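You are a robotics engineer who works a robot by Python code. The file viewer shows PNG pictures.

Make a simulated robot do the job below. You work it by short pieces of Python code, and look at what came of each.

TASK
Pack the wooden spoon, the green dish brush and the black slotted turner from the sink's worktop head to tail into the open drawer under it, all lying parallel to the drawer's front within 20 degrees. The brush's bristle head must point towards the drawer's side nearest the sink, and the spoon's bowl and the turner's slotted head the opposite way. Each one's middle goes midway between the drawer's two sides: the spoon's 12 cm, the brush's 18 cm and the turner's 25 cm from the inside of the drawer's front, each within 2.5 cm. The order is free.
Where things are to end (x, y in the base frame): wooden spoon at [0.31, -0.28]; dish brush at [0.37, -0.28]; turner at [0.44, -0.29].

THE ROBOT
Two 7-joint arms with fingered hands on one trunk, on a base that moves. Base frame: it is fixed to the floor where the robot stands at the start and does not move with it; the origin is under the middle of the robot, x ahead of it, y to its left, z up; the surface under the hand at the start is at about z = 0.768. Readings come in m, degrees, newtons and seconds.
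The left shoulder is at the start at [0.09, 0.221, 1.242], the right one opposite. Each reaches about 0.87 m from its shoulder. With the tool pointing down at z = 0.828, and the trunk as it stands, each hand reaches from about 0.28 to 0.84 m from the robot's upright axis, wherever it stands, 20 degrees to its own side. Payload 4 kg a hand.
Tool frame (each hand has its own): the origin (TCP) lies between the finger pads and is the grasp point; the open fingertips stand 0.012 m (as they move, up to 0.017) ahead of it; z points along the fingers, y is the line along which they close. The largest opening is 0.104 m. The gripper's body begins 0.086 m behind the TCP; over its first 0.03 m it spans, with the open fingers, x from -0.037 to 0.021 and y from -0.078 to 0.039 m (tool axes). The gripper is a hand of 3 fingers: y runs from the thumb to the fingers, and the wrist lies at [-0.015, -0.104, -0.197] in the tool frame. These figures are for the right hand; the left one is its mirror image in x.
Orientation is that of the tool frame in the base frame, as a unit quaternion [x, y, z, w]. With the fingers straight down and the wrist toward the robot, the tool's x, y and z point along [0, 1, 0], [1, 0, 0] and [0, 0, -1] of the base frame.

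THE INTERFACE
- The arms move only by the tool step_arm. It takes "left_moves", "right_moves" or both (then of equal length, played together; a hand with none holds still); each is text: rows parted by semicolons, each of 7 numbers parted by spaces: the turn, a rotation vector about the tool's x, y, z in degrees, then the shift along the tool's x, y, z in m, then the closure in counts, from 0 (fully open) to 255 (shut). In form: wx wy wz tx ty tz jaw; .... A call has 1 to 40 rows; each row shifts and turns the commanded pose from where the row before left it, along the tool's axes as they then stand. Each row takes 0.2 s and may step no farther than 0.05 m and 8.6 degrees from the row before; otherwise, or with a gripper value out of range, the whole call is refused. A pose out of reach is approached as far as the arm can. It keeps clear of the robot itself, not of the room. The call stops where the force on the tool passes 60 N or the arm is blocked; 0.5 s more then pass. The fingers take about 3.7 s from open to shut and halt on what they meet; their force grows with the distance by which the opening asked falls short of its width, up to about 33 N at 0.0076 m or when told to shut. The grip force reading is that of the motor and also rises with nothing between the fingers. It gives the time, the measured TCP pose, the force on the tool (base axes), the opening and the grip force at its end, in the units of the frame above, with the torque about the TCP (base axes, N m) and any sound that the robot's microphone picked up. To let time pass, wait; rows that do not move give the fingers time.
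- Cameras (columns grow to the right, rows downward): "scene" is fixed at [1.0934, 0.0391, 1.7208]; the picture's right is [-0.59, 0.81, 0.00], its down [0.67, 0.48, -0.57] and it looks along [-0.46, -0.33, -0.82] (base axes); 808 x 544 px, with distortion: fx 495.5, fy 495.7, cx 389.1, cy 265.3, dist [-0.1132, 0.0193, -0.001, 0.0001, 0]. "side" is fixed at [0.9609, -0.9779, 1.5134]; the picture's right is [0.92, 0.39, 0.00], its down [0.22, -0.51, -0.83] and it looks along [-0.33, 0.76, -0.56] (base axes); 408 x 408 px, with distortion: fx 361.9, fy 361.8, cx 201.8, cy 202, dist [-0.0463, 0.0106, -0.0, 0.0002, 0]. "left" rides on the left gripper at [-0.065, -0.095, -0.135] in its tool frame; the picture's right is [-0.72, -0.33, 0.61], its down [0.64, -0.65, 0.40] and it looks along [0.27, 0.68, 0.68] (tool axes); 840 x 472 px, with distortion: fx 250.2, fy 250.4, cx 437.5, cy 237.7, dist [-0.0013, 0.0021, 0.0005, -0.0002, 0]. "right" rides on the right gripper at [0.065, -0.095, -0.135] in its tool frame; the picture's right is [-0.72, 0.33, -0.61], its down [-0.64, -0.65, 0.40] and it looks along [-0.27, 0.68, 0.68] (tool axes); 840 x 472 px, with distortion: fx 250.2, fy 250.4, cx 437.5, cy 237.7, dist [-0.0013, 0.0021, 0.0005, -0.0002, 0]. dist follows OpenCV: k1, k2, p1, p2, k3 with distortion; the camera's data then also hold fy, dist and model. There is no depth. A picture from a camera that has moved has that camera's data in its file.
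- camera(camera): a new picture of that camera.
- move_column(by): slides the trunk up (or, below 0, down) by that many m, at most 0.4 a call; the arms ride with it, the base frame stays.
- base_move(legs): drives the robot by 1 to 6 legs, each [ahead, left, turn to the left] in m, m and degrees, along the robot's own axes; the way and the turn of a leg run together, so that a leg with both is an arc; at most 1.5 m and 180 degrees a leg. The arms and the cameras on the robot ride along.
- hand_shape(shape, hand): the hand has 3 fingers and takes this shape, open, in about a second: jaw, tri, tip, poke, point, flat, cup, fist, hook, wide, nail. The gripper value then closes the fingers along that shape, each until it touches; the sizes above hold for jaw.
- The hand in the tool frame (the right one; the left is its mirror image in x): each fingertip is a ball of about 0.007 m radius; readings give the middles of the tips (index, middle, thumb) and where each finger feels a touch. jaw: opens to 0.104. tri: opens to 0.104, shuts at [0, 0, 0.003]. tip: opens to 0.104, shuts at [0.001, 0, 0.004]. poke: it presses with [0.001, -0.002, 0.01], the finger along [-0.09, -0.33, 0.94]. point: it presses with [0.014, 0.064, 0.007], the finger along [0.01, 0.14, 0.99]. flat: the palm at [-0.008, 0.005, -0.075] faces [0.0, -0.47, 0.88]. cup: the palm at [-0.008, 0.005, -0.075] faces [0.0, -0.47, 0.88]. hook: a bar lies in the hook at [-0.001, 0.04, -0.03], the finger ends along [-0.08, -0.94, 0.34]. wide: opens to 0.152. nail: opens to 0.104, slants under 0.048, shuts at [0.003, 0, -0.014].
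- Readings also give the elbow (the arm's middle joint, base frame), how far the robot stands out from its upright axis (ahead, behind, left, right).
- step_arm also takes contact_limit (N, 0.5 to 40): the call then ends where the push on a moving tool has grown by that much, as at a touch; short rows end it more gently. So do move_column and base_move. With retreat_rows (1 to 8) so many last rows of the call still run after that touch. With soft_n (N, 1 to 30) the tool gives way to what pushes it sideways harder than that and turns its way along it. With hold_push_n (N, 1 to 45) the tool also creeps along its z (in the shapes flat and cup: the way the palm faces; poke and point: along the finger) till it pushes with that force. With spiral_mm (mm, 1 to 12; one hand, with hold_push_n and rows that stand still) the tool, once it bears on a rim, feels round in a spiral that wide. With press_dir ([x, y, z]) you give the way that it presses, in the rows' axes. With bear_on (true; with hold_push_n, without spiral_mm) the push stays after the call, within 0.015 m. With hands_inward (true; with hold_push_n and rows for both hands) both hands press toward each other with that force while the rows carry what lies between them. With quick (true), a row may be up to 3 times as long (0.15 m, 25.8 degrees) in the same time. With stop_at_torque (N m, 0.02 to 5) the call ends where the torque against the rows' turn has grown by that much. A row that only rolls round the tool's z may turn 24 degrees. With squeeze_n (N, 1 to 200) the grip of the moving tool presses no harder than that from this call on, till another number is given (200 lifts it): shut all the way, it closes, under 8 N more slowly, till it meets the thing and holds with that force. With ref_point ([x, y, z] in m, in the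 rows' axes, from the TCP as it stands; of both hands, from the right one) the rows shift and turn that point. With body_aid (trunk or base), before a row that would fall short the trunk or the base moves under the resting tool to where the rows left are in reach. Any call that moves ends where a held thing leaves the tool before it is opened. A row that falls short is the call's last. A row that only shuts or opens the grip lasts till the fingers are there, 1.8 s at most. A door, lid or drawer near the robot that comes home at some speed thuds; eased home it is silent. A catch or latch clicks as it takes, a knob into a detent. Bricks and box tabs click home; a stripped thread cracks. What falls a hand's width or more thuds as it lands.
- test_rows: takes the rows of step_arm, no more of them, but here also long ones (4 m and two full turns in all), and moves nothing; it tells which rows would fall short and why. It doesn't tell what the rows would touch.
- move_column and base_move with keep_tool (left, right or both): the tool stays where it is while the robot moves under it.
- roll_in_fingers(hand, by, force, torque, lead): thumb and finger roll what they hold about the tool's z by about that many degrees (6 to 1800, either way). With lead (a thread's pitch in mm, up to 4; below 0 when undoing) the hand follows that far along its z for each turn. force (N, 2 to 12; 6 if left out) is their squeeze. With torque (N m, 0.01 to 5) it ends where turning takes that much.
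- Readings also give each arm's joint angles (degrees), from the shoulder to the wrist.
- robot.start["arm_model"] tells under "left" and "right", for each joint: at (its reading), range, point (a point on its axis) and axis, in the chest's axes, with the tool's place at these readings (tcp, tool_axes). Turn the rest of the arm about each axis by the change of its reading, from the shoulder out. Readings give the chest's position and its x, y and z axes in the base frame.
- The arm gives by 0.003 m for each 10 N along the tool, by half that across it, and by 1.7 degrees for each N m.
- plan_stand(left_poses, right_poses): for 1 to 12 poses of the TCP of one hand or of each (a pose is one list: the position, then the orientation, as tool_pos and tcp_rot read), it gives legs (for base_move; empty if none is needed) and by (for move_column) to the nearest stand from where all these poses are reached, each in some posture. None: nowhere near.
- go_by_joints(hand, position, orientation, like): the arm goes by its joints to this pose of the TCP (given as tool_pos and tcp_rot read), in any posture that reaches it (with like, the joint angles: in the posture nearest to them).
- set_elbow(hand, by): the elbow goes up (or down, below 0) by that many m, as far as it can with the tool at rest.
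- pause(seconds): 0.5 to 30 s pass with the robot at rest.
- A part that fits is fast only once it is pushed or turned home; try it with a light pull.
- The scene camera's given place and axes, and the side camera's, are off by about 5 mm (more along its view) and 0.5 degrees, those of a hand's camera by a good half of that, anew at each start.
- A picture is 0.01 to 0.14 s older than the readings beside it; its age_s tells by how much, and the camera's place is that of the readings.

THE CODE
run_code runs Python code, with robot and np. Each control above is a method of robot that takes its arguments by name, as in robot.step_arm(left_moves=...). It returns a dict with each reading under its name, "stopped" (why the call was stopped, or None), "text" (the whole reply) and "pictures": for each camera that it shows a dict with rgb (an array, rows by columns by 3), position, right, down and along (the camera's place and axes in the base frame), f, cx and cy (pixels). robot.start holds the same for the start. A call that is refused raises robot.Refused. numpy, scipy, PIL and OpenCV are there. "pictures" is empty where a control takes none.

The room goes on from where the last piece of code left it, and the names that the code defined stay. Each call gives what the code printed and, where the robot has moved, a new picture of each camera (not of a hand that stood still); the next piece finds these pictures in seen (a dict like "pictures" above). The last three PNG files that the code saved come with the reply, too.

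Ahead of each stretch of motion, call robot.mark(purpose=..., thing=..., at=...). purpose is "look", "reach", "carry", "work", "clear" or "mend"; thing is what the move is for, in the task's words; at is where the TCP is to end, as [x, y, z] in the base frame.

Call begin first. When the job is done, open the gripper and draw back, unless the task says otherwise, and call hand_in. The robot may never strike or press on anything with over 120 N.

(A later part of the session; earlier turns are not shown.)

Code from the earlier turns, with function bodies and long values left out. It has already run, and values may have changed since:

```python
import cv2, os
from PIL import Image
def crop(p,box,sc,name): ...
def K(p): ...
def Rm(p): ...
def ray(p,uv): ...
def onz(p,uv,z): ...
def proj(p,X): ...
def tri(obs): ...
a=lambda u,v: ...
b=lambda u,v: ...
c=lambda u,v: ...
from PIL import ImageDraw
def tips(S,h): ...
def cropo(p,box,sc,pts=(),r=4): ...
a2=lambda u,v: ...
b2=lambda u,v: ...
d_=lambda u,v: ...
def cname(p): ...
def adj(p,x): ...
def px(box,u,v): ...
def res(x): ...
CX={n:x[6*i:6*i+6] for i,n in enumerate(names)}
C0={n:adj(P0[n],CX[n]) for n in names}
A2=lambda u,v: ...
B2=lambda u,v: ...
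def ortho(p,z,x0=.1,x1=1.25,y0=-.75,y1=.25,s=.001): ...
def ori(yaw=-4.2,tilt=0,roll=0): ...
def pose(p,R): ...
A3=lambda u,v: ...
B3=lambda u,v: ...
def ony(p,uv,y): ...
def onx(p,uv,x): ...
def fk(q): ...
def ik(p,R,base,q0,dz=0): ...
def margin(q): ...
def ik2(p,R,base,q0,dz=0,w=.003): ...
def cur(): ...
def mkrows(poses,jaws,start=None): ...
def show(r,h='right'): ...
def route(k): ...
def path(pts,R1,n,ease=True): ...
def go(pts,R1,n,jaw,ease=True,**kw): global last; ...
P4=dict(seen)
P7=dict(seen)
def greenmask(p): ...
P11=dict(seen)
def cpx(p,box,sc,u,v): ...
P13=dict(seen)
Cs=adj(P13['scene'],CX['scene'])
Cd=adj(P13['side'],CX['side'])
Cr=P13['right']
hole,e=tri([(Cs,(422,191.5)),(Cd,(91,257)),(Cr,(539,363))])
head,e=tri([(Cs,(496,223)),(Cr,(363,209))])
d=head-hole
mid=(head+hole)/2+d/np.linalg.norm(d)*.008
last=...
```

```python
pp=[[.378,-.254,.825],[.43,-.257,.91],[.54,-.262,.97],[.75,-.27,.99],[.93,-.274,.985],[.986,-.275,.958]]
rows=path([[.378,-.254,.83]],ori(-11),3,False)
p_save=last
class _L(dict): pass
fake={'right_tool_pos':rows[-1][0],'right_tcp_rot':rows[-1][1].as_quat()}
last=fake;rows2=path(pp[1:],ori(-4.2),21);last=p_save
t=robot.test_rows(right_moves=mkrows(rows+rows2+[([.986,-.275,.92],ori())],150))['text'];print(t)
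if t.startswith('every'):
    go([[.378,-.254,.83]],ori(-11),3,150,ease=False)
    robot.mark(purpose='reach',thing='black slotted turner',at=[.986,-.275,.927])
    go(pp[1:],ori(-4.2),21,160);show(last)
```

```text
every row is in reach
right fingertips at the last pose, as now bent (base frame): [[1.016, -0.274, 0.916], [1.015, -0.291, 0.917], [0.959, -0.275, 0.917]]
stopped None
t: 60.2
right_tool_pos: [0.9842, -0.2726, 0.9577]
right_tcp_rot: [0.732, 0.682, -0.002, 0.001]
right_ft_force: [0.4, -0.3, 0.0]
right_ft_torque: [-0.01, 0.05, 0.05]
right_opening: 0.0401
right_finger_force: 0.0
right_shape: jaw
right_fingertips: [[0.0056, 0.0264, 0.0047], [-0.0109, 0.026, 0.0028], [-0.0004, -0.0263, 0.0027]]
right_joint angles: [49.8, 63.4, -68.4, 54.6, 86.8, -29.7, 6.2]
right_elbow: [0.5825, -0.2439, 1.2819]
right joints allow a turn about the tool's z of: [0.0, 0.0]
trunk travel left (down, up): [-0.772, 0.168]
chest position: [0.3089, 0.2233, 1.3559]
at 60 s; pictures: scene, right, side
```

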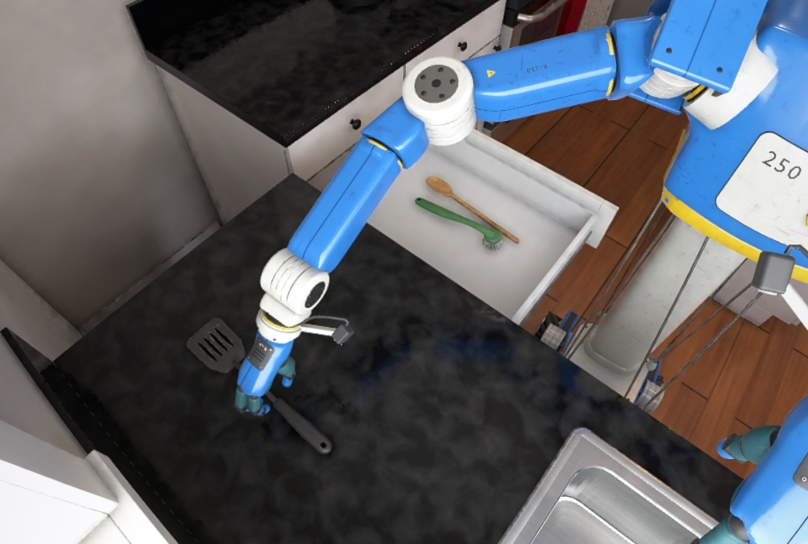

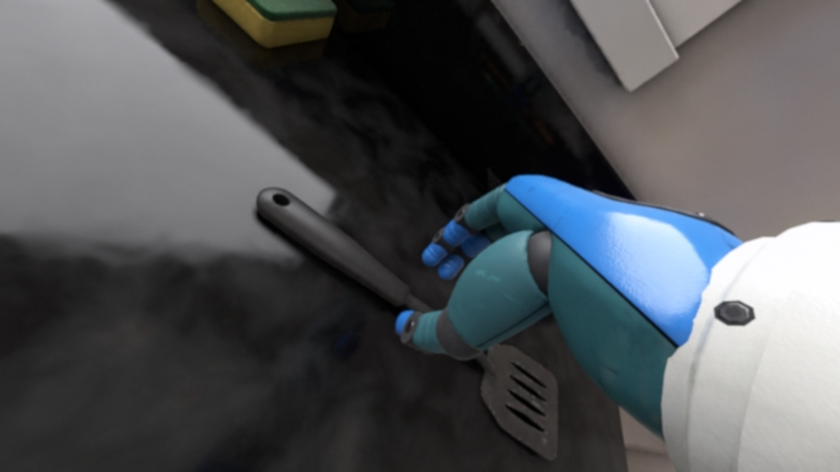

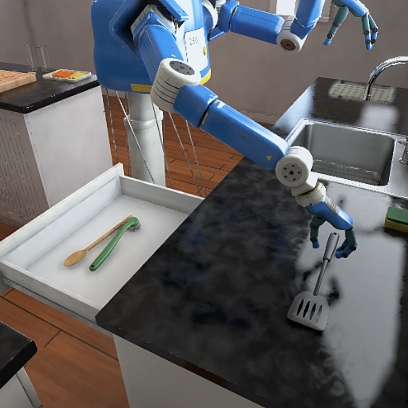

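```python
P14=dict(seen)
Cs=adj(P14['scene'],CX['scene']);Cd=adj(P14['side'],CX['side'])
print('brush',tri([(Cs,(419,201)),(Cd,(93,267))]),tri([(Cs,(493,236)),(Cd,(133,220))]))
def bright(p,g=2.2):
    q=dict(p);q['rgb']=np.clip(p['rgb'].astype(float)*g,0,255).astype(np.uint8);return q
def sideview(p,s=.00025):
    ys=np.arange(-.14,-.50,-s);zs=np.arange(.955,.895,-s);Y,Z=np.meshgrid(ys,zs);X=.9865+(Y+.2735)*.0735
    uv=proj(p,np.c_[X.ravel(),Y.ravel(),Z.ravel()]).reshape(*X.shape,2).astype(np.float32)
    im=Image.fromarray(cv2.remap(bright(p)['rgb'],uv[...,0],uv[...,1],cv2.INTER_CUBIC));d=ImageDraw.Draw(im)
    for z in (.91,.92,.93,.94):
        for y in np.arange(-.15,-.5,-.025):
            u,v=(-.14-y)/s,(.955-z)/s;d.line((u-4,v,u+4,v),fill='red')
            if z==.91:d.text((u-10,225),'%.3f'%y,fill='yellow')
        d.text((0,v-5),str(z),fill='yellow')
    return im
vs=[C0['right'],C0['left'],P4['right'],P11['right'],P14['right']]
W=Image.new('RGB',(1440,242*len(vs)))
for i,p in enumerate(vs): W.paste(sideview(p),(0,242*i))
W.save('a.png')
W=Image.new('RGB',(1440,1320))
for i,p in enumerate([C0['scene'],C0['side'],P14['right']]): W.paste(ortho(bright(p,2 if i!=1 else 1.3),.922,.925,1.035,-.5,-.14,.00025),(0,440*i))
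W.save('b.png')
```

```text
brush (array([ 0.3723, -0.3993,  0.7785]), [1.4, 1.4]) (array([ 0.3786, -0.186 ,  0.8043]), [0.8, 0.8])
at 60 s; pictures: a.png, b.png
```

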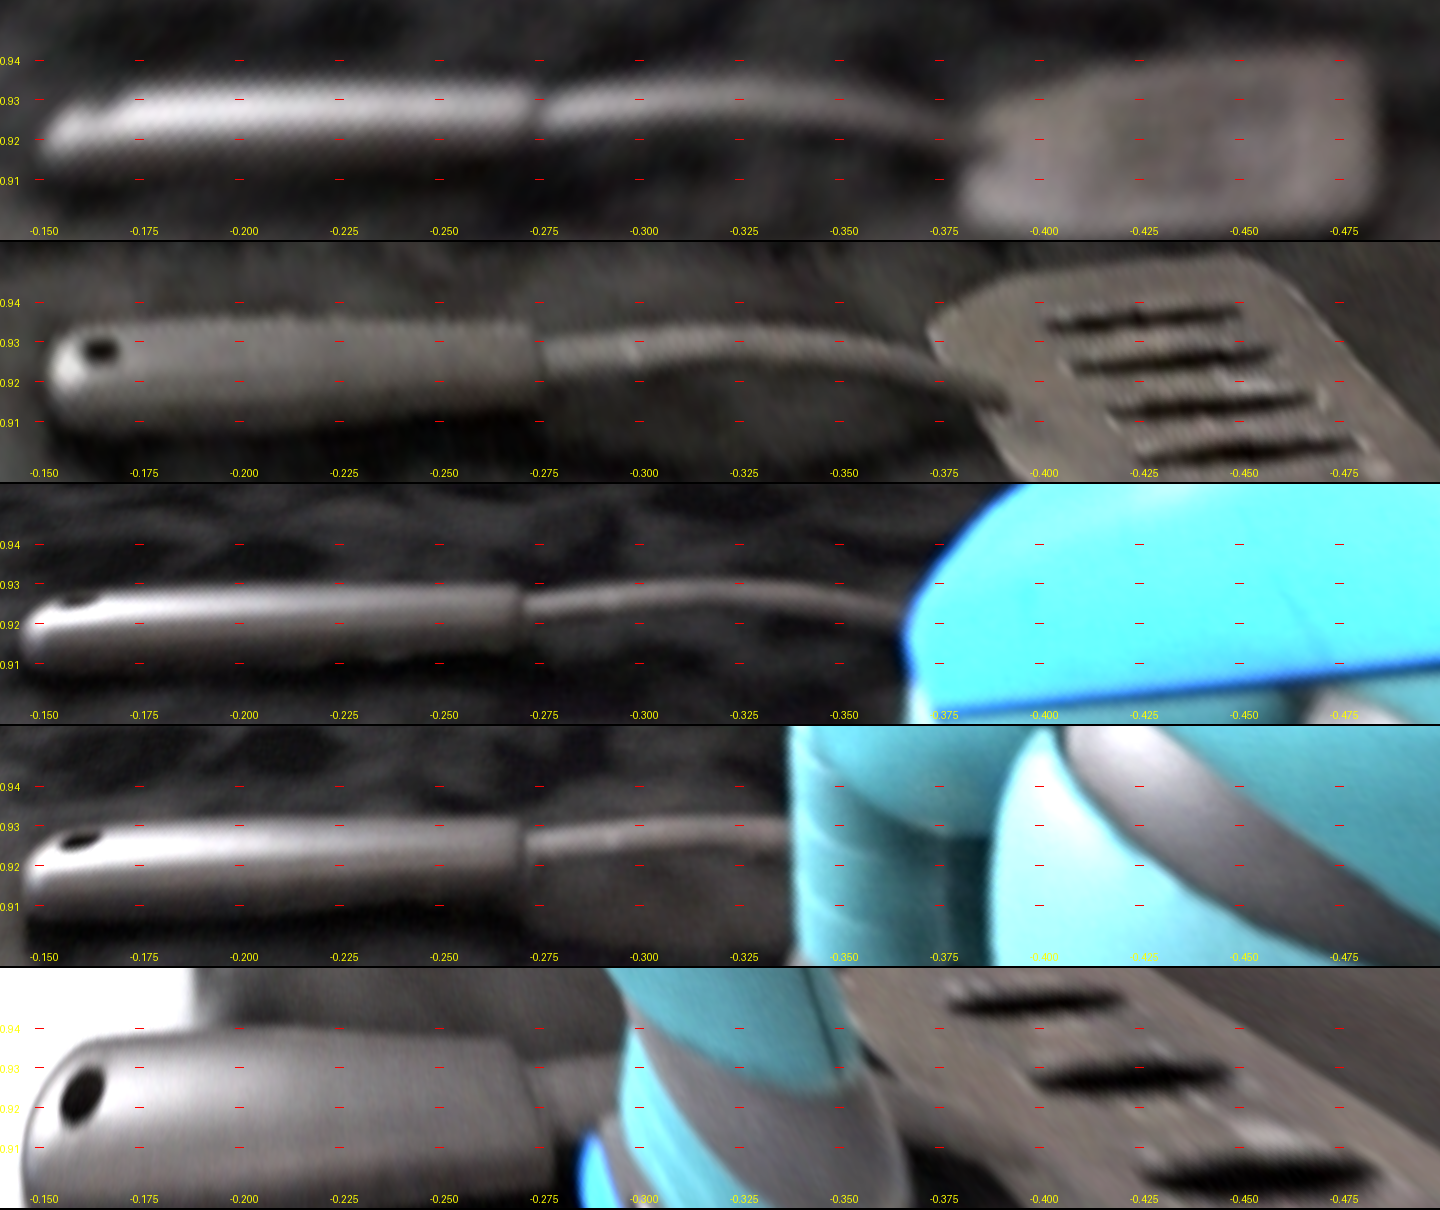

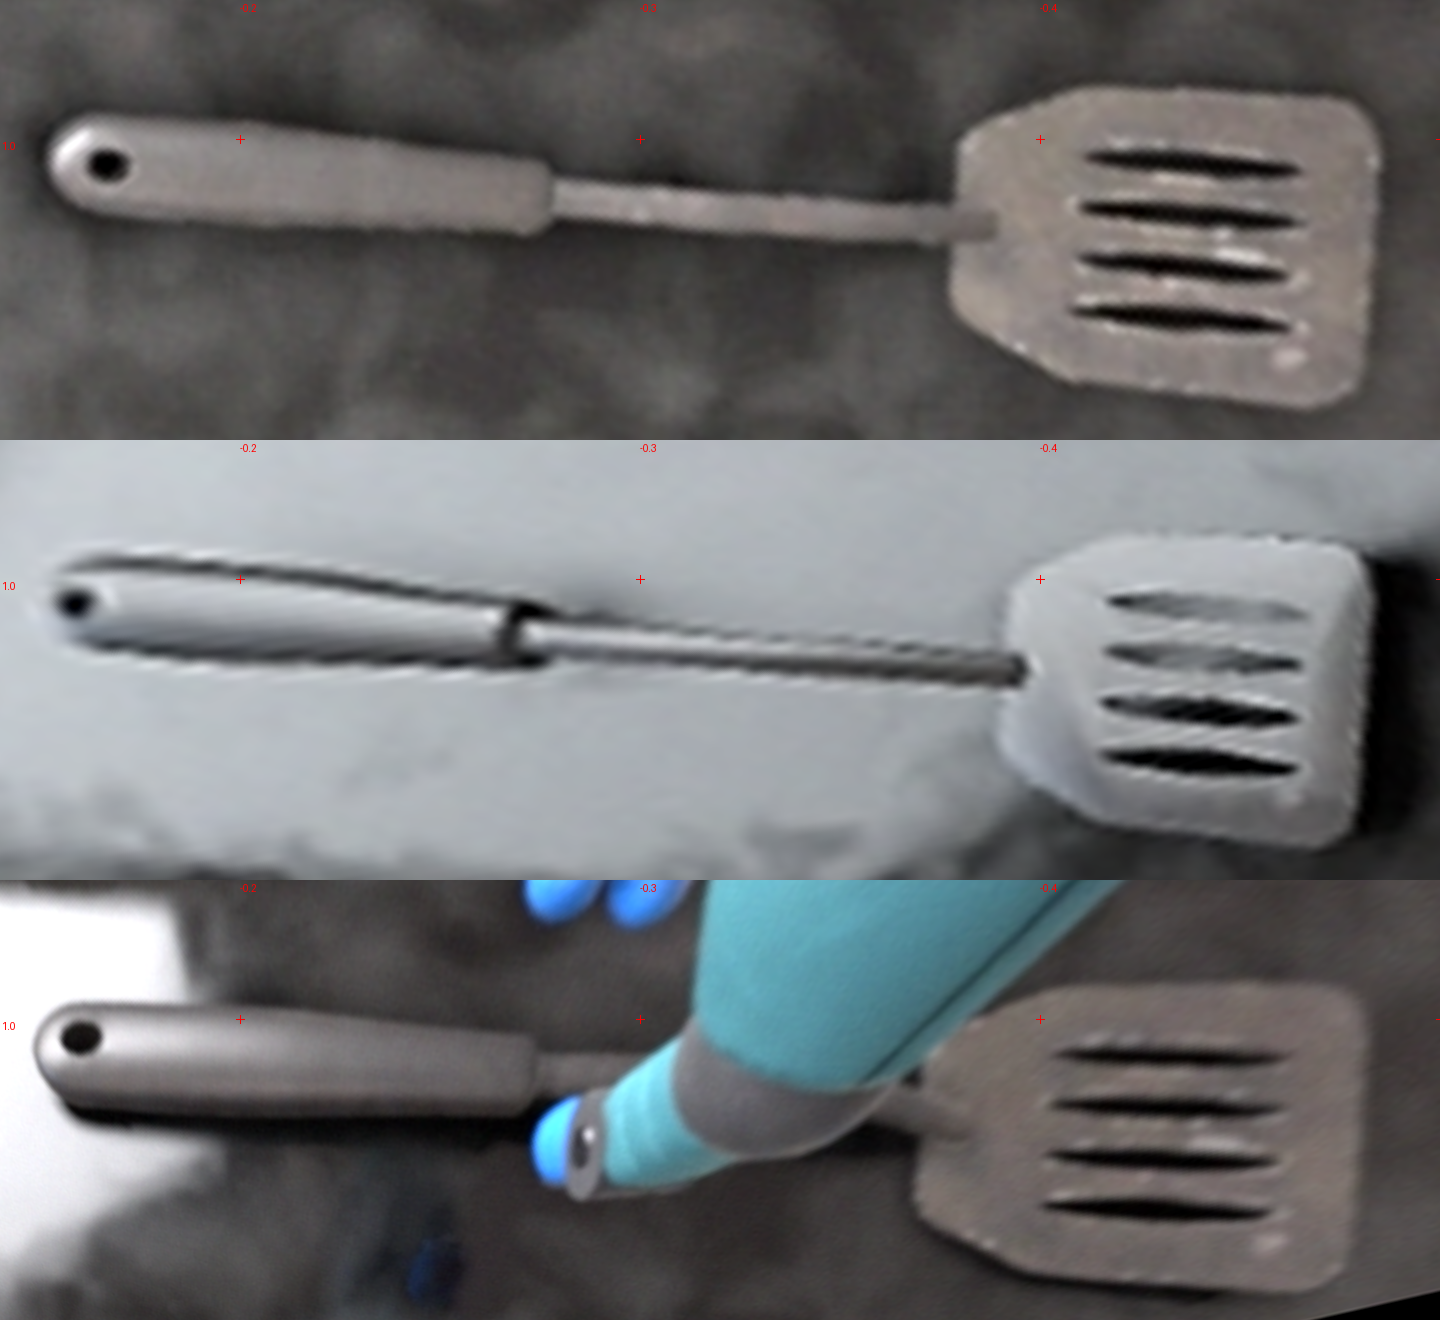

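```python
robot.mark(purpose='reach',thing='black slotted turner',at=[.9875,-.255,.9258])
go([[.9875,-.2555,.9258]],ori(-4.2),7,160);show(last);print(tips(last,'right'))
```

```text
stopped None
t: 62.3
right_tool_pos: [0.9891, -0.2551, 0.9262]
right_tcp_rot: [0.731, 0.682, 0.003, 0.0]
right_ft_force: [-0.3, -0.2, -0.1]
right_ft_torque: [0.02, 0.0, 0.01]
right_opening: 0.0401
right_finger_force: 0.0
right_shape: jaw
right_fingertips: [[0.0056, 0.0264, 0.0047], [-0.0109, 0.026, 0.0028], [-0.0004, -0.0263, 0.0027]]
right_joint angles: [49.7, 58.8, -70.7, 50.4, 87.2, -26.4, 6.3]
right_elbow: [0.5924, -0.2278, 1.2658]
right joints allow a turn about the tool's z of: [0.0, 0.0]
trunk travel left (down, up): [-0.772, 0.168]
chest position: [0.3088, 0.223, 1.3557]
[[ 1.0158 -0.2513  0.9216]
 [ 1.0143 -0.2678  0.9235]
 [ 0.9628 -0.2537  0.9234]]
at 62 s; pictures: scene, right, side
```

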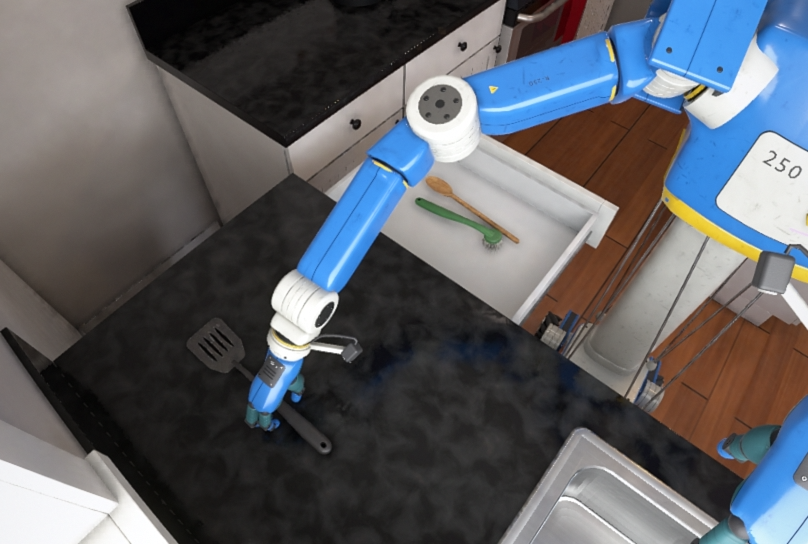

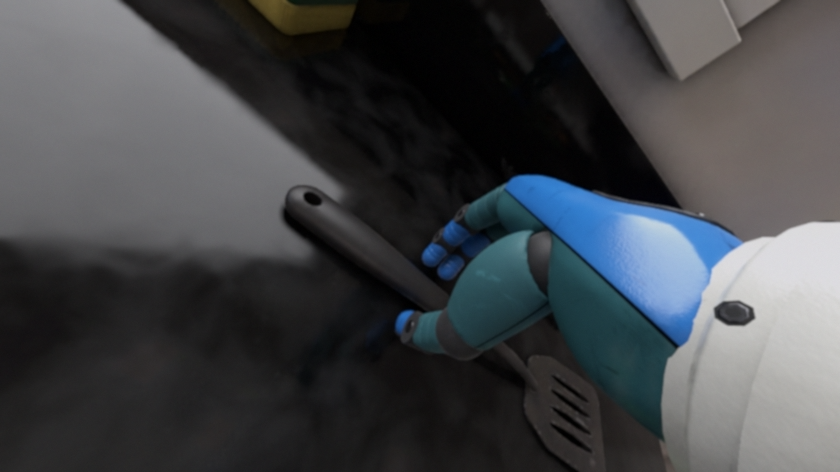

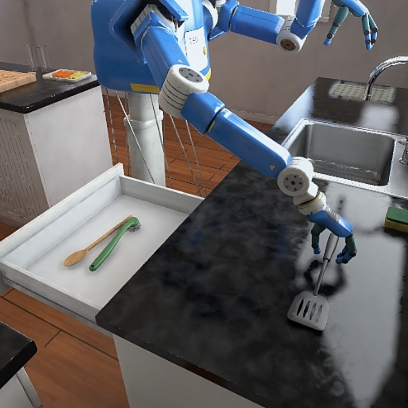

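```python
P15=dict(seen)
last=robot.step_arm(right_moves='0 0 0 0 0 0 255; 0 0 0 0 0 0 255',squeeze_n=13);show(last);print(tips(last,'right'))
```

```text
stopped None
t: 64.4
right_tool_pos: [0.9891, -0.2551, 0.9264]
right_tcp_rot: [0.731, 0.682, 0.003, 0.0]
right_ft_force: [-0.3, -0.1, 0.3]
right_mean force: [0.12, 0.02, 0.28]
right_ft_torque: [-0.01, 0.02, 0.0]
right_opening: 0.0174
right_finger_force: 12.6
right_shape: jaw
right_fingertips: [[0.0057, 0.0127, 0.0042], [-0.0113, 0.0133, 0.0028], [0.0003, -0.0154, 0.002]]
right_touch: [[0.0062, 0.0098, 0.0034], [-0.0112, 0.0079, 0.0031], [0.0003, -0.0111, 0.0041]]
right_joint angles: [49.7, 58.8, -70.6, 50.4, 87.2, -26.5, 6.3]
right_elbow: [0.5918, -0.2294, 1.2699]
right joints allow a turn about the tool's z of: [0.0, 0.0]
trunk travel left (down, up): [-0.772, 0.168]
chest position: [0.3089, 0.2232, 1.3557]
[[ 1.0022 -0.2503  0.9223]
 [ 1.0016 -0.2673  0.9236]
 [ 0.9738 -0.2537  0.9243]]
at 64 s; pictures: scene, right, side
```

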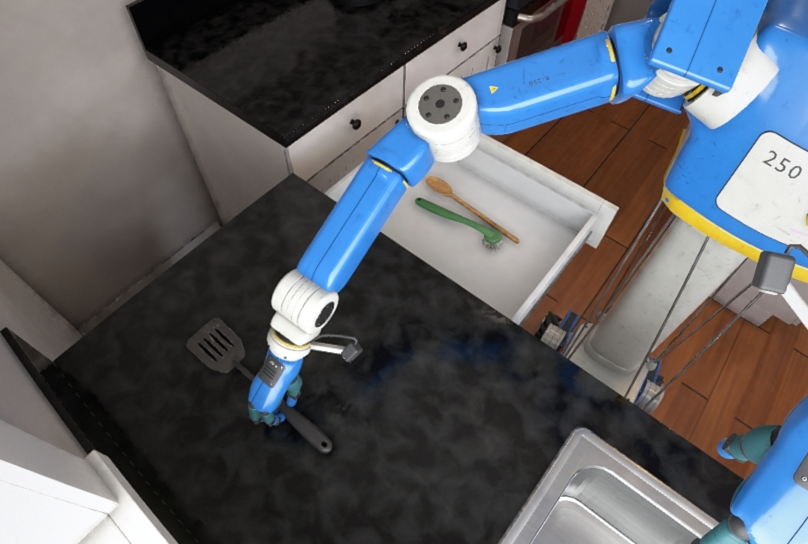

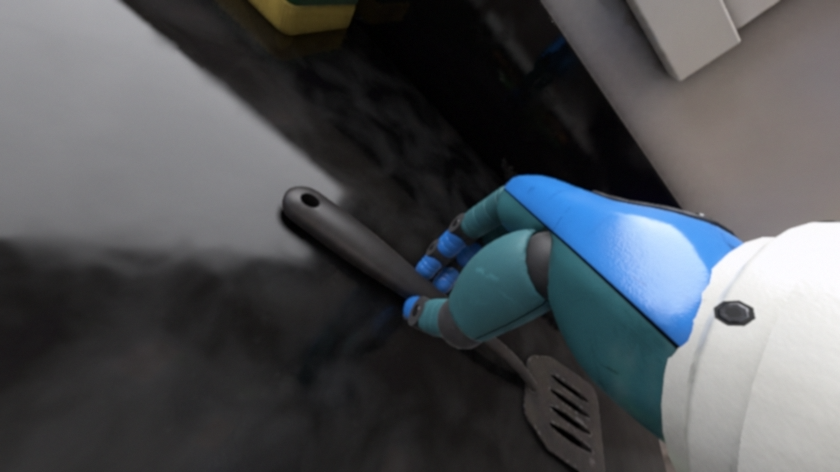

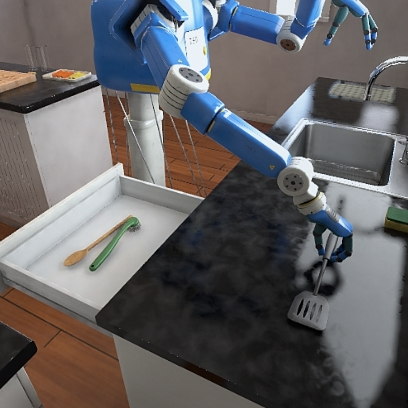

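```python
P16=dict(seen)
robot.mark(purpose='carry',thing='black slotted turner',at=[.448,-.228,.785])
go([[.988,-.255,.948],[.968,-.254,.975]],ori(-4.2),7,255);show(last)
```

```text
stopped stopped in row 7 (right hand): the held thing left the tool; the commanded pose is now the measured one
t: 66.5
right_tool_pos: [0.9673, -0.253, 0.9767]
right_tcp_rot: [0.735, 0.679, -0.002, -0.001]
right_ft_force: [1.0, 0.1, 0.3]
right_ft_torque: [-0.04, 0.0, -0.02]
right_opening: 0.0083
right_finger_force: 0.0
right_shape: jaw
right_fingertips: [[0.0062, 0.0075, 0.0027], [-0.0109, 0.0083, 0.0029], [0.0013, -0.0085, 0.0005]]
right_joint angles: [50.9, 69.3, -71.8, 66.6, 78.3, -29.8, 20.6]
right_elbow: [0.5677, -0.2613, 1.3072]
right joints allow a turn about the tool's z of: [100.0, 0.0]
trunk travel left (down, up): [-0.772, 0.168]
chest position: [0.309, 0.223, 1.3557]
stopped in row 7 (right hand): the held thing left the tool; the commanded pose is now the measured one
at 67 s; pictures: scene, right, side
```

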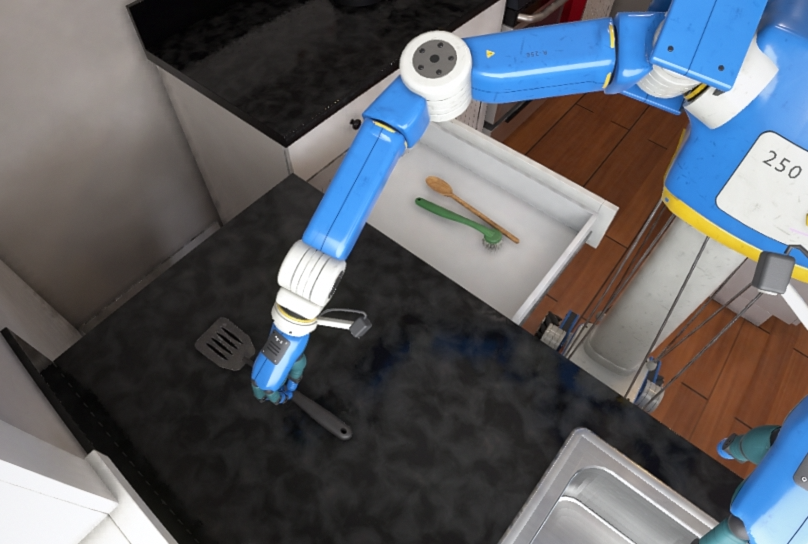

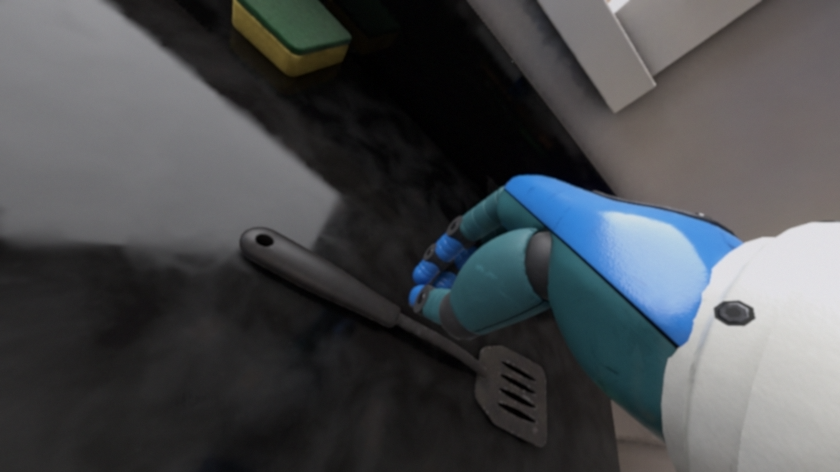

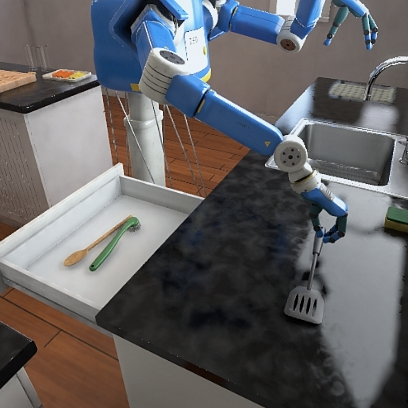

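```python
P17={c:robot.camera(camera=c)['pictures'][c] for c in ('scene','side','right')}
Cs=adj(P17['scene'],CX['scene']);Cd=adj(P17['side'],CX['side'])
W=Image.new('RGB',(1440,1320))
for i,p in enumerate([Cs,Cd,P17['right']]): W.paste(ortho(bright(p,2 if i!=1 else 1.3),.924,.90,1.01,-.49,-.13,.00025),(0,440*i))
W.save('a.png')
cropo(bright(P17['right'],1.5),(385,215,505,345),8,tips(last,'right')).save('b.png')
W=Image.new('RGB',(1400,700))
W.paste(cropo(bright(Cd,1.5),(295,190,365,260),10,tips(last,'right')),(0,0))
W.paste(cropo(bright(adj(P7['side'],CX['side']),1.2),(65,180,135,250),10),(700,0))
W.save('c.png')
```

```text
at 67 s; pictures: a.png, b.png, c.png
```

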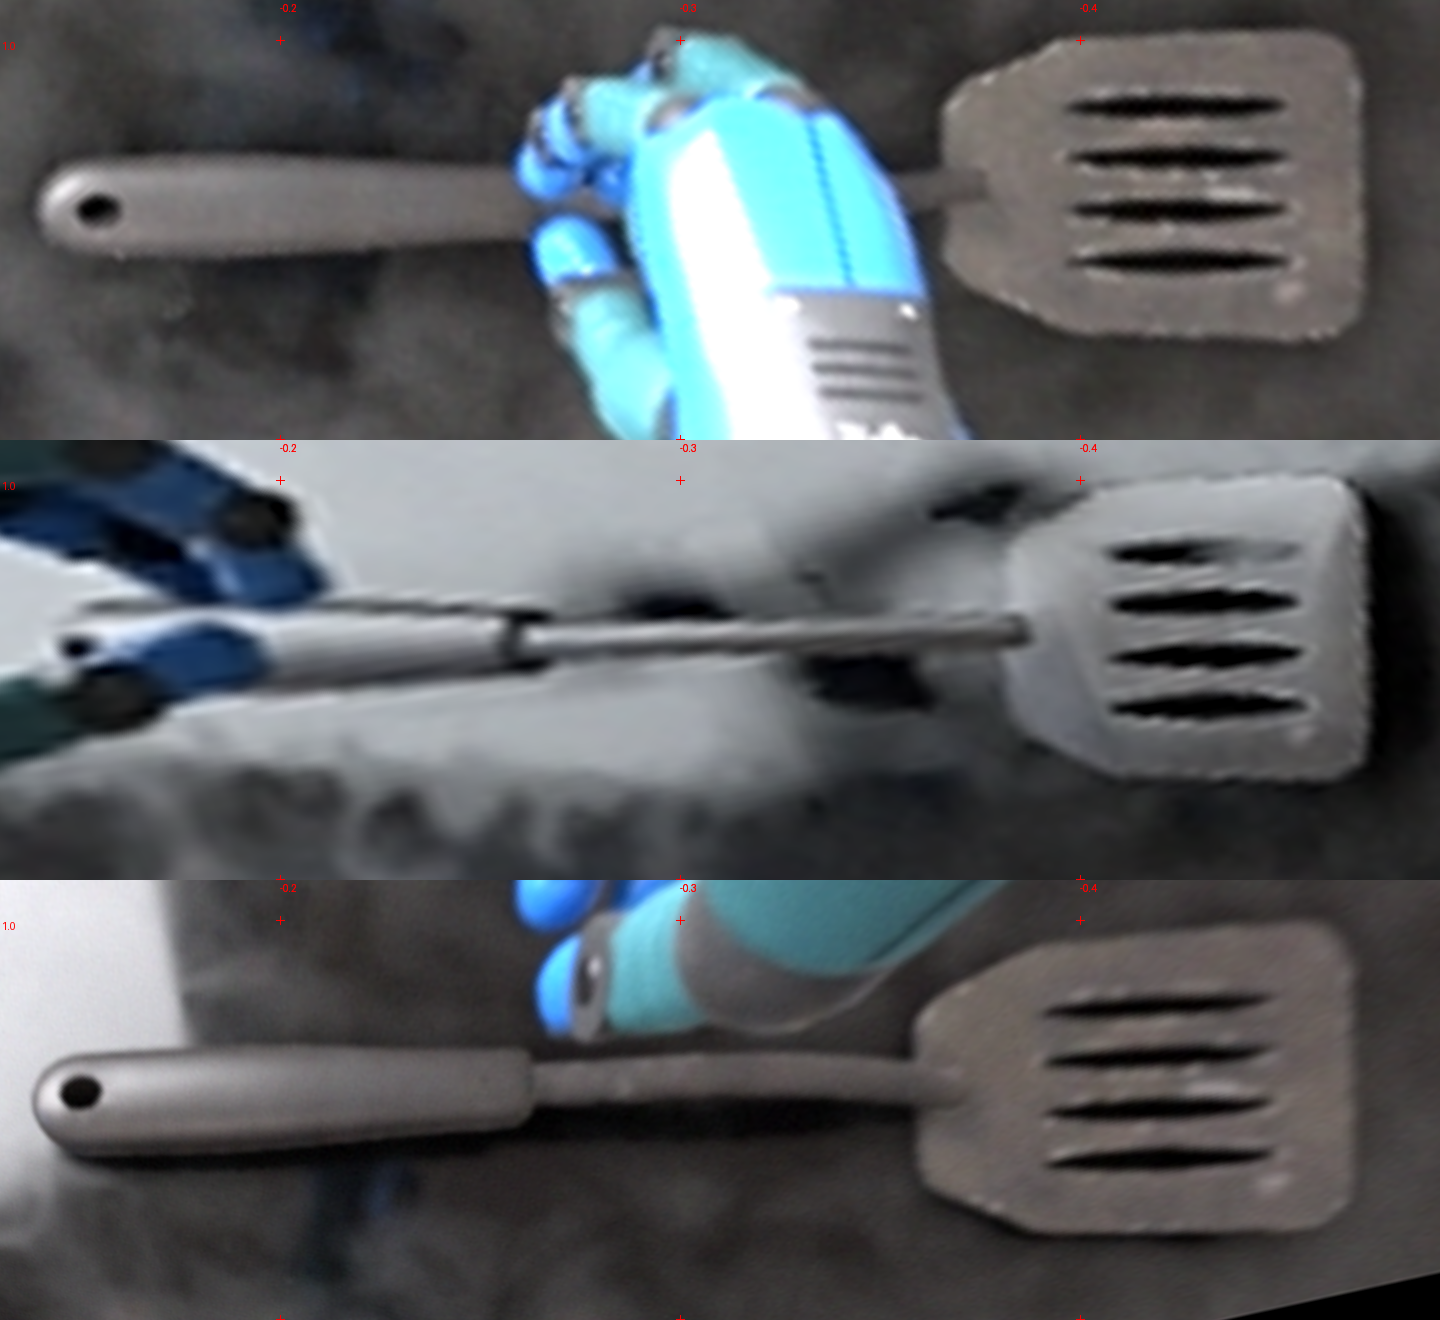

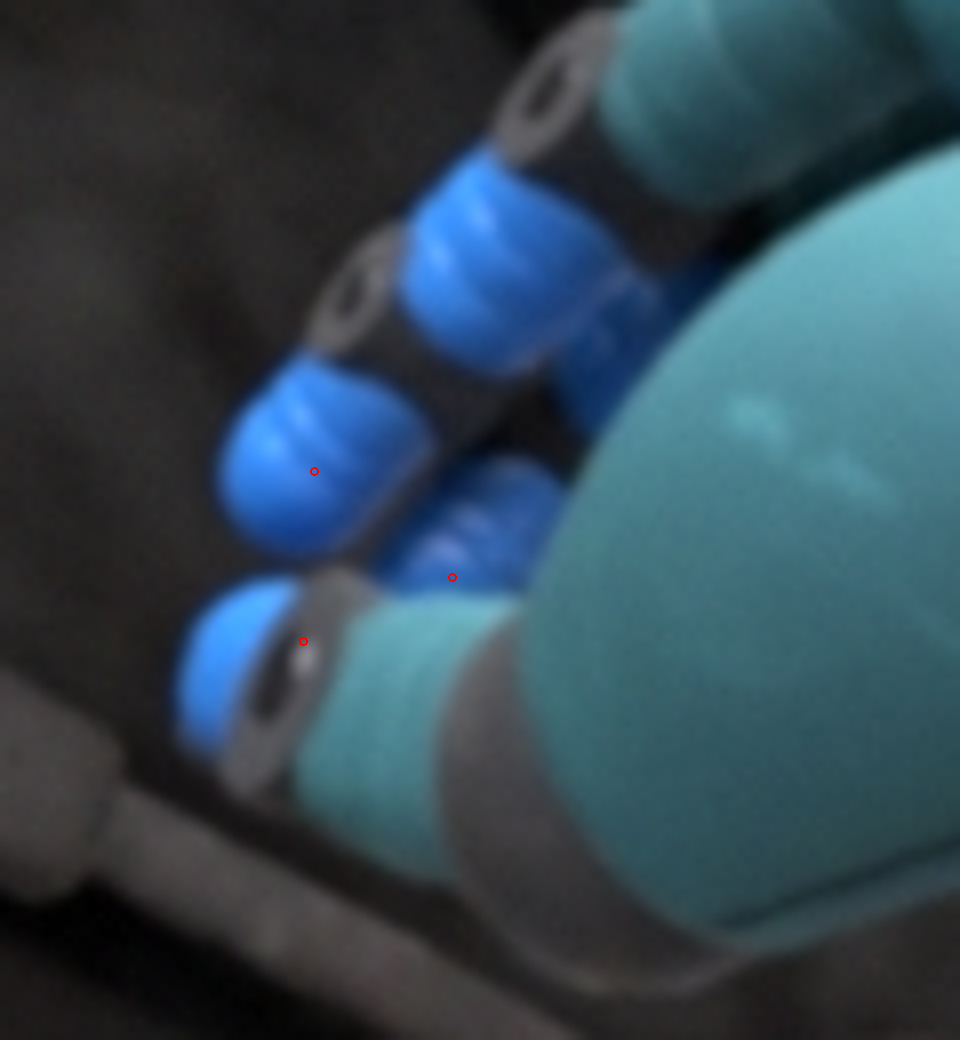

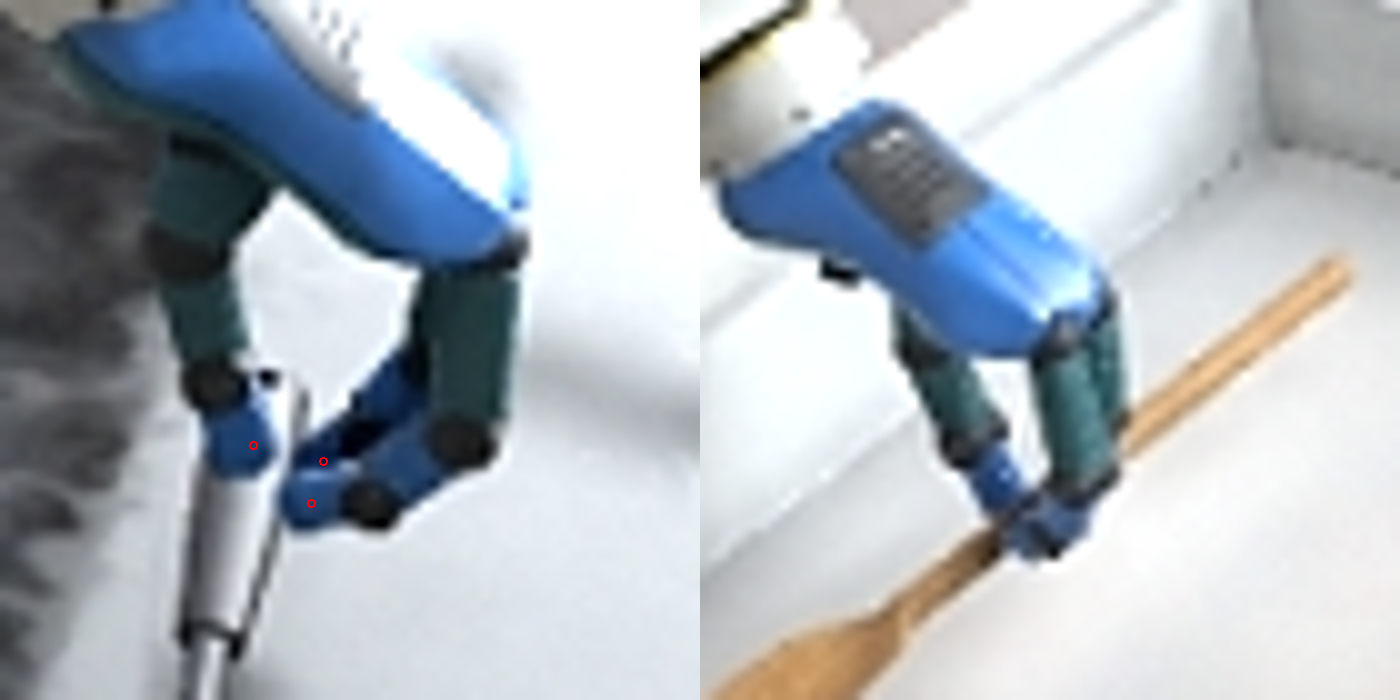

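```python
robot.mark(purpose='mend',thing='black slotted turner',at=[.959,-.2825,.923])
go([[.960,-.279,.952],[.959,-.2825,.9235]],ori(1.7),10,170);show(last);print(tips(last,'right'))
```

```text
stopped None
t: 69.1
right_tool_pos: [0.9599, -0.2836, 0.9236]
right_tcp_rot: [0.698, 0.716, 0.001, 0.0]
right_ft_force: [0.1, -0.4, 0.1]
right_ft_torque: [0.01, 0.0, 0.0]
right_opening: 0.033
right_finger_force: 0.2
right_shape: jaw
right_fingertips: [[0.0055, 0.0239, 0.0038], [-0.011, 0.0245, 0.0037], [0.0002, -0.0254, 0.0027]]
right_joint angles: [43.7, 62.4, -64.0, 52.0, 97.0, -27.3, -11.8]
right_elbow: [0.5629, -0.2455, 1.2627]
right joints allow a turn about the tool's z of: [0.0, 0.0]
trunk travel left (down, up): [-0.772, 0.168]
chest position: [0.3089, 0.2229, 1.3557]
[[ 0.9837 -0.2775  0.9198]
 [ 0.9847 -0.294   0.9199]
 [ 0.9345 -0.284   0.9209]]
at 69 s; pictures: scene, right, side
```

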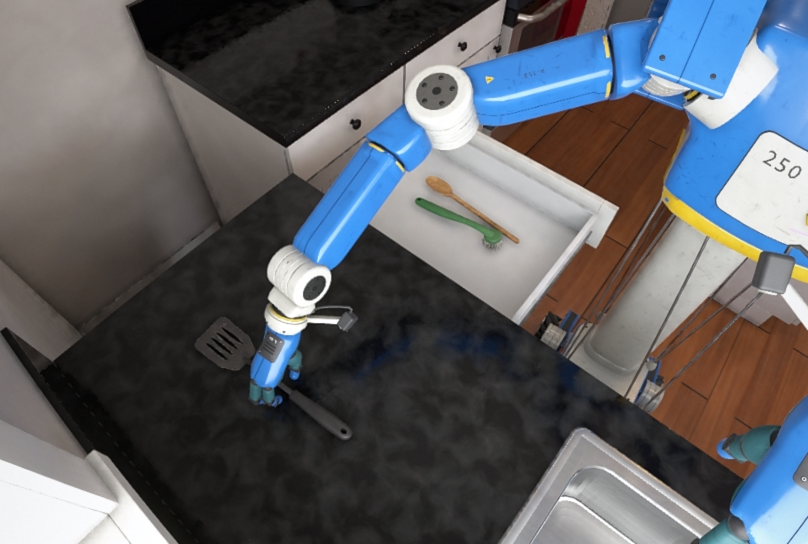

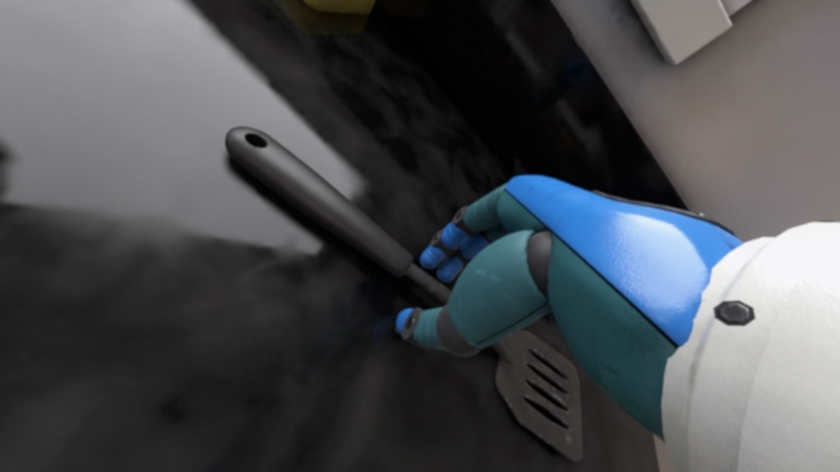

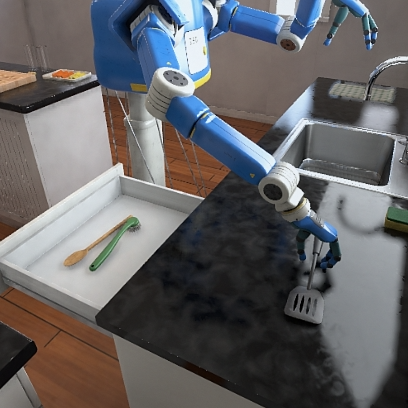

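```python
P18=dict(seen)
last=robot.step_arm(right_moves='0 0 0 0 0 0.0008 200; 0 0 0 0 0 0 225; 0 0 0 0 0 0 255; 0 0 0 0 0 0 255; 0 0 0 0 0 0 255',squeeze_n=7);show(last);print(tips(last,'right'))
```

```text
stopped None
t: 71.3
right_tool_pos: [0.9597, -0.2835, 0.9215]
right_tcp_rot: [0.698, 0.716, -0.001, 0.0]
right_ft_force: [-0.5, -1.2, -0.1]
right_mean force: [-0.03, 0.06, -0.1]
right_ft_torque: [-0.02, 0.01, -0.03]
right_opening: 0.0128
right_finger_force: 6.9
right_shape: jaw
right_fingertips: [[0.0062, 0.0102, 0.0032], [-0.0106, 0.0121, 0.0036], [-0.0002, -0.0072, 0.0017]]
right_touch: [[0.0053, 0.0059, -0.001], -, [0.0009, -0.0024, -0.0015]]
right_joint angles: [43.6, 62.2, -63.9, 51.7, 97.1, -27.3, -12.1]
right_elbow: [0.5711, -0.2459, 1.2623]
right joints allow a turn about the tool's z of: [0.0, 0.0]
trunk travel left (down, up): [-0.772, 0.168]
chest position: [0.309, 0.2227, 1.3557]
[[ 0.9697 -0.277   0.9183]
 [ 0.9721 -0.2938  0.9179]
 [ 0.9525 -0.2839  0.9198]]
at 71 s; pictures: scene, right, side
```

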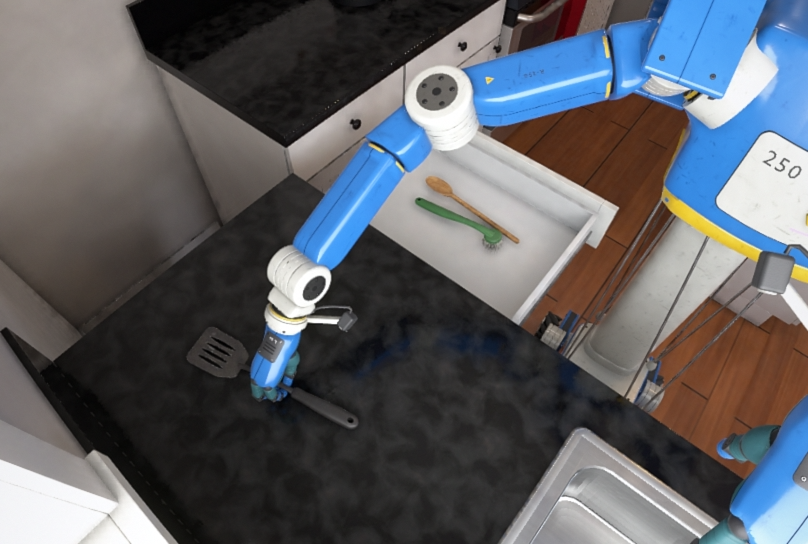

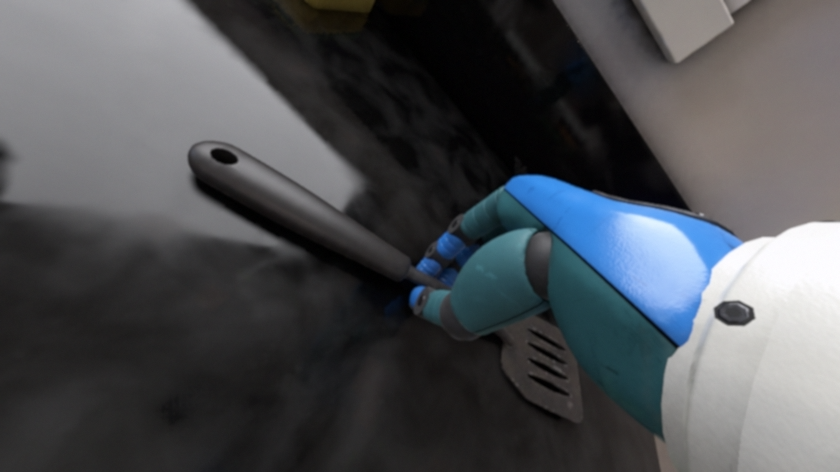

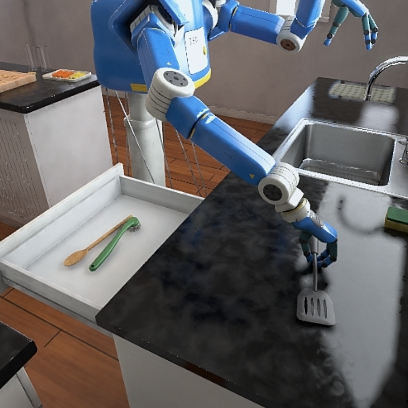

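```python
P19=dict(seen)
robot.mark(purpose='carry',thing='black slotted turner',at=[.445,-.267,.78])
last=robot.step_arm(right_moves='0 0 0 0 0 -0.003 255; 0 0 0 0 0 -0.005 255; 0 0 0 0 0 -0.006 255; 0 0 0 0 0 -0.005 255; 0 0 0 0 0 -0.003 255');show(last)
```

```text
stopped None
t: 72.7
right_tool_pos: [0.9599, -0.2834, 0.9448]
right_tcp_rot: [0.698, 0.716, 0.0, 0.001]
right_ft_force: [-0.1, -0.6, -0.9]
right_ft_torque: [-0.02, 0.01, 0.01]
right_opening: 0.0117
right_finger_force: 7.0
right_shape: jaw
right_fingertips: [[0.0055, 0.009, 0.0031], [-0.0106, 0.0121, 0.0036], [-0.0002, -0.0072, 0.0017]]
right_touch: [[0.0048, 0.0059, -0.0022], [-0.0115, 0.0072, -0.0016], [0.0006, -0.0021, -0.0019]]
right_joint angles: [44.7, 65.3, -64.5, 56.1, 94.8, -28.5, -7.7]
right_elbow: [0.5662, -0.2535, 1.2778]
right joints allow a turn about the tool's z of: [0.0, 0.0]
trunk travel left (down, up): [-0.772, 0.168]
chest position: [0.309, 0.2227, 1.3557]
at 73 s; pictures: scene, right, side
```

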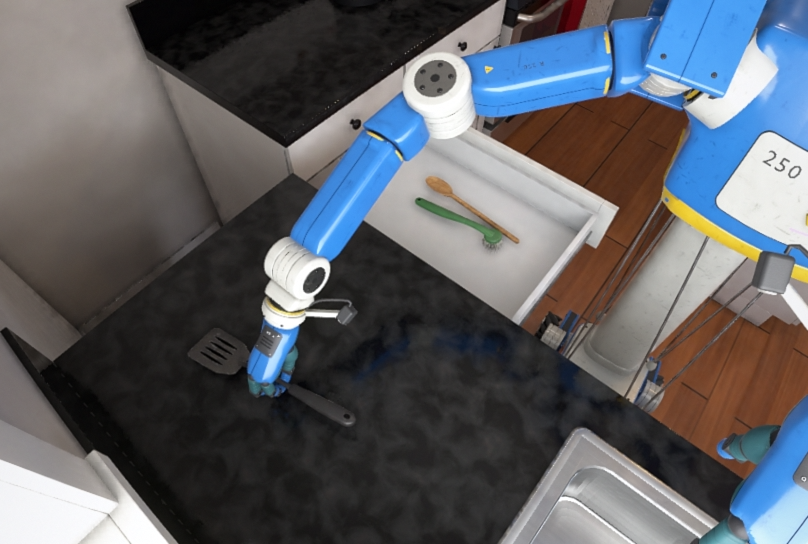

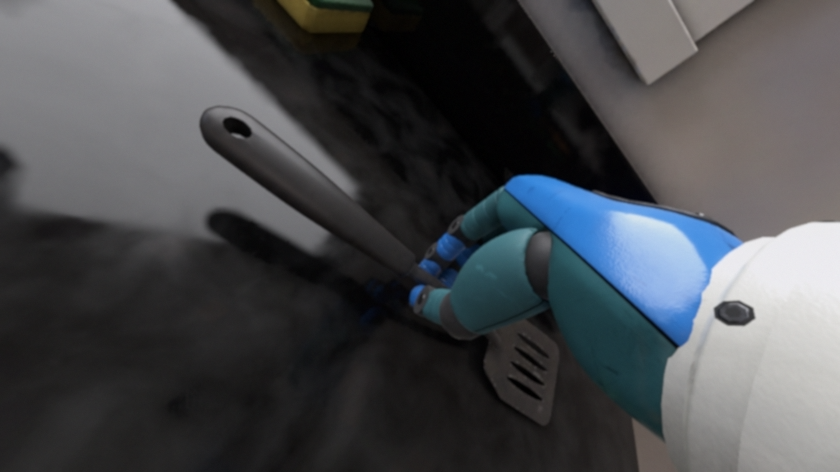

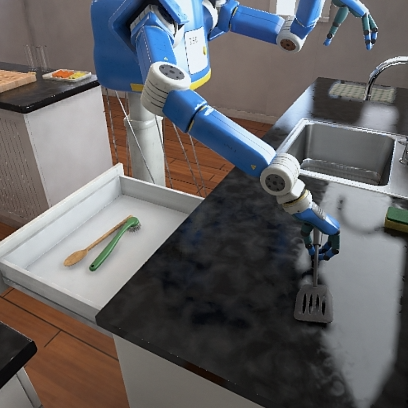

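```python
P20=dict(seen)
Cs=adj(P20['scene'],CX['scene']);Cd=adj(P20['side'],CX['side'])
W=Image.new('RGB',(1500,1000))
for j,PP in enumerate((P19,P20)):
    for i,p in enumerate([adj(PP['scene'],CX['scene']),adj(PP['side'],CX['side']),PP['right']]):
        W.paste(ortho(bright(p,2 if i!=1 else 1.6),.914,.93,1.055,-.485,-.36,.00025),(500*i,500*j))
W.save('a.png')
print('hole',tri([(Cs,(348,417.5)),(P20['right'],(237,127))]))
```

```text
hole (array([ 0.9435, -0.1512,  0.9652]), [0.5, 0.5])
at 73 s; pictures: a.png
```

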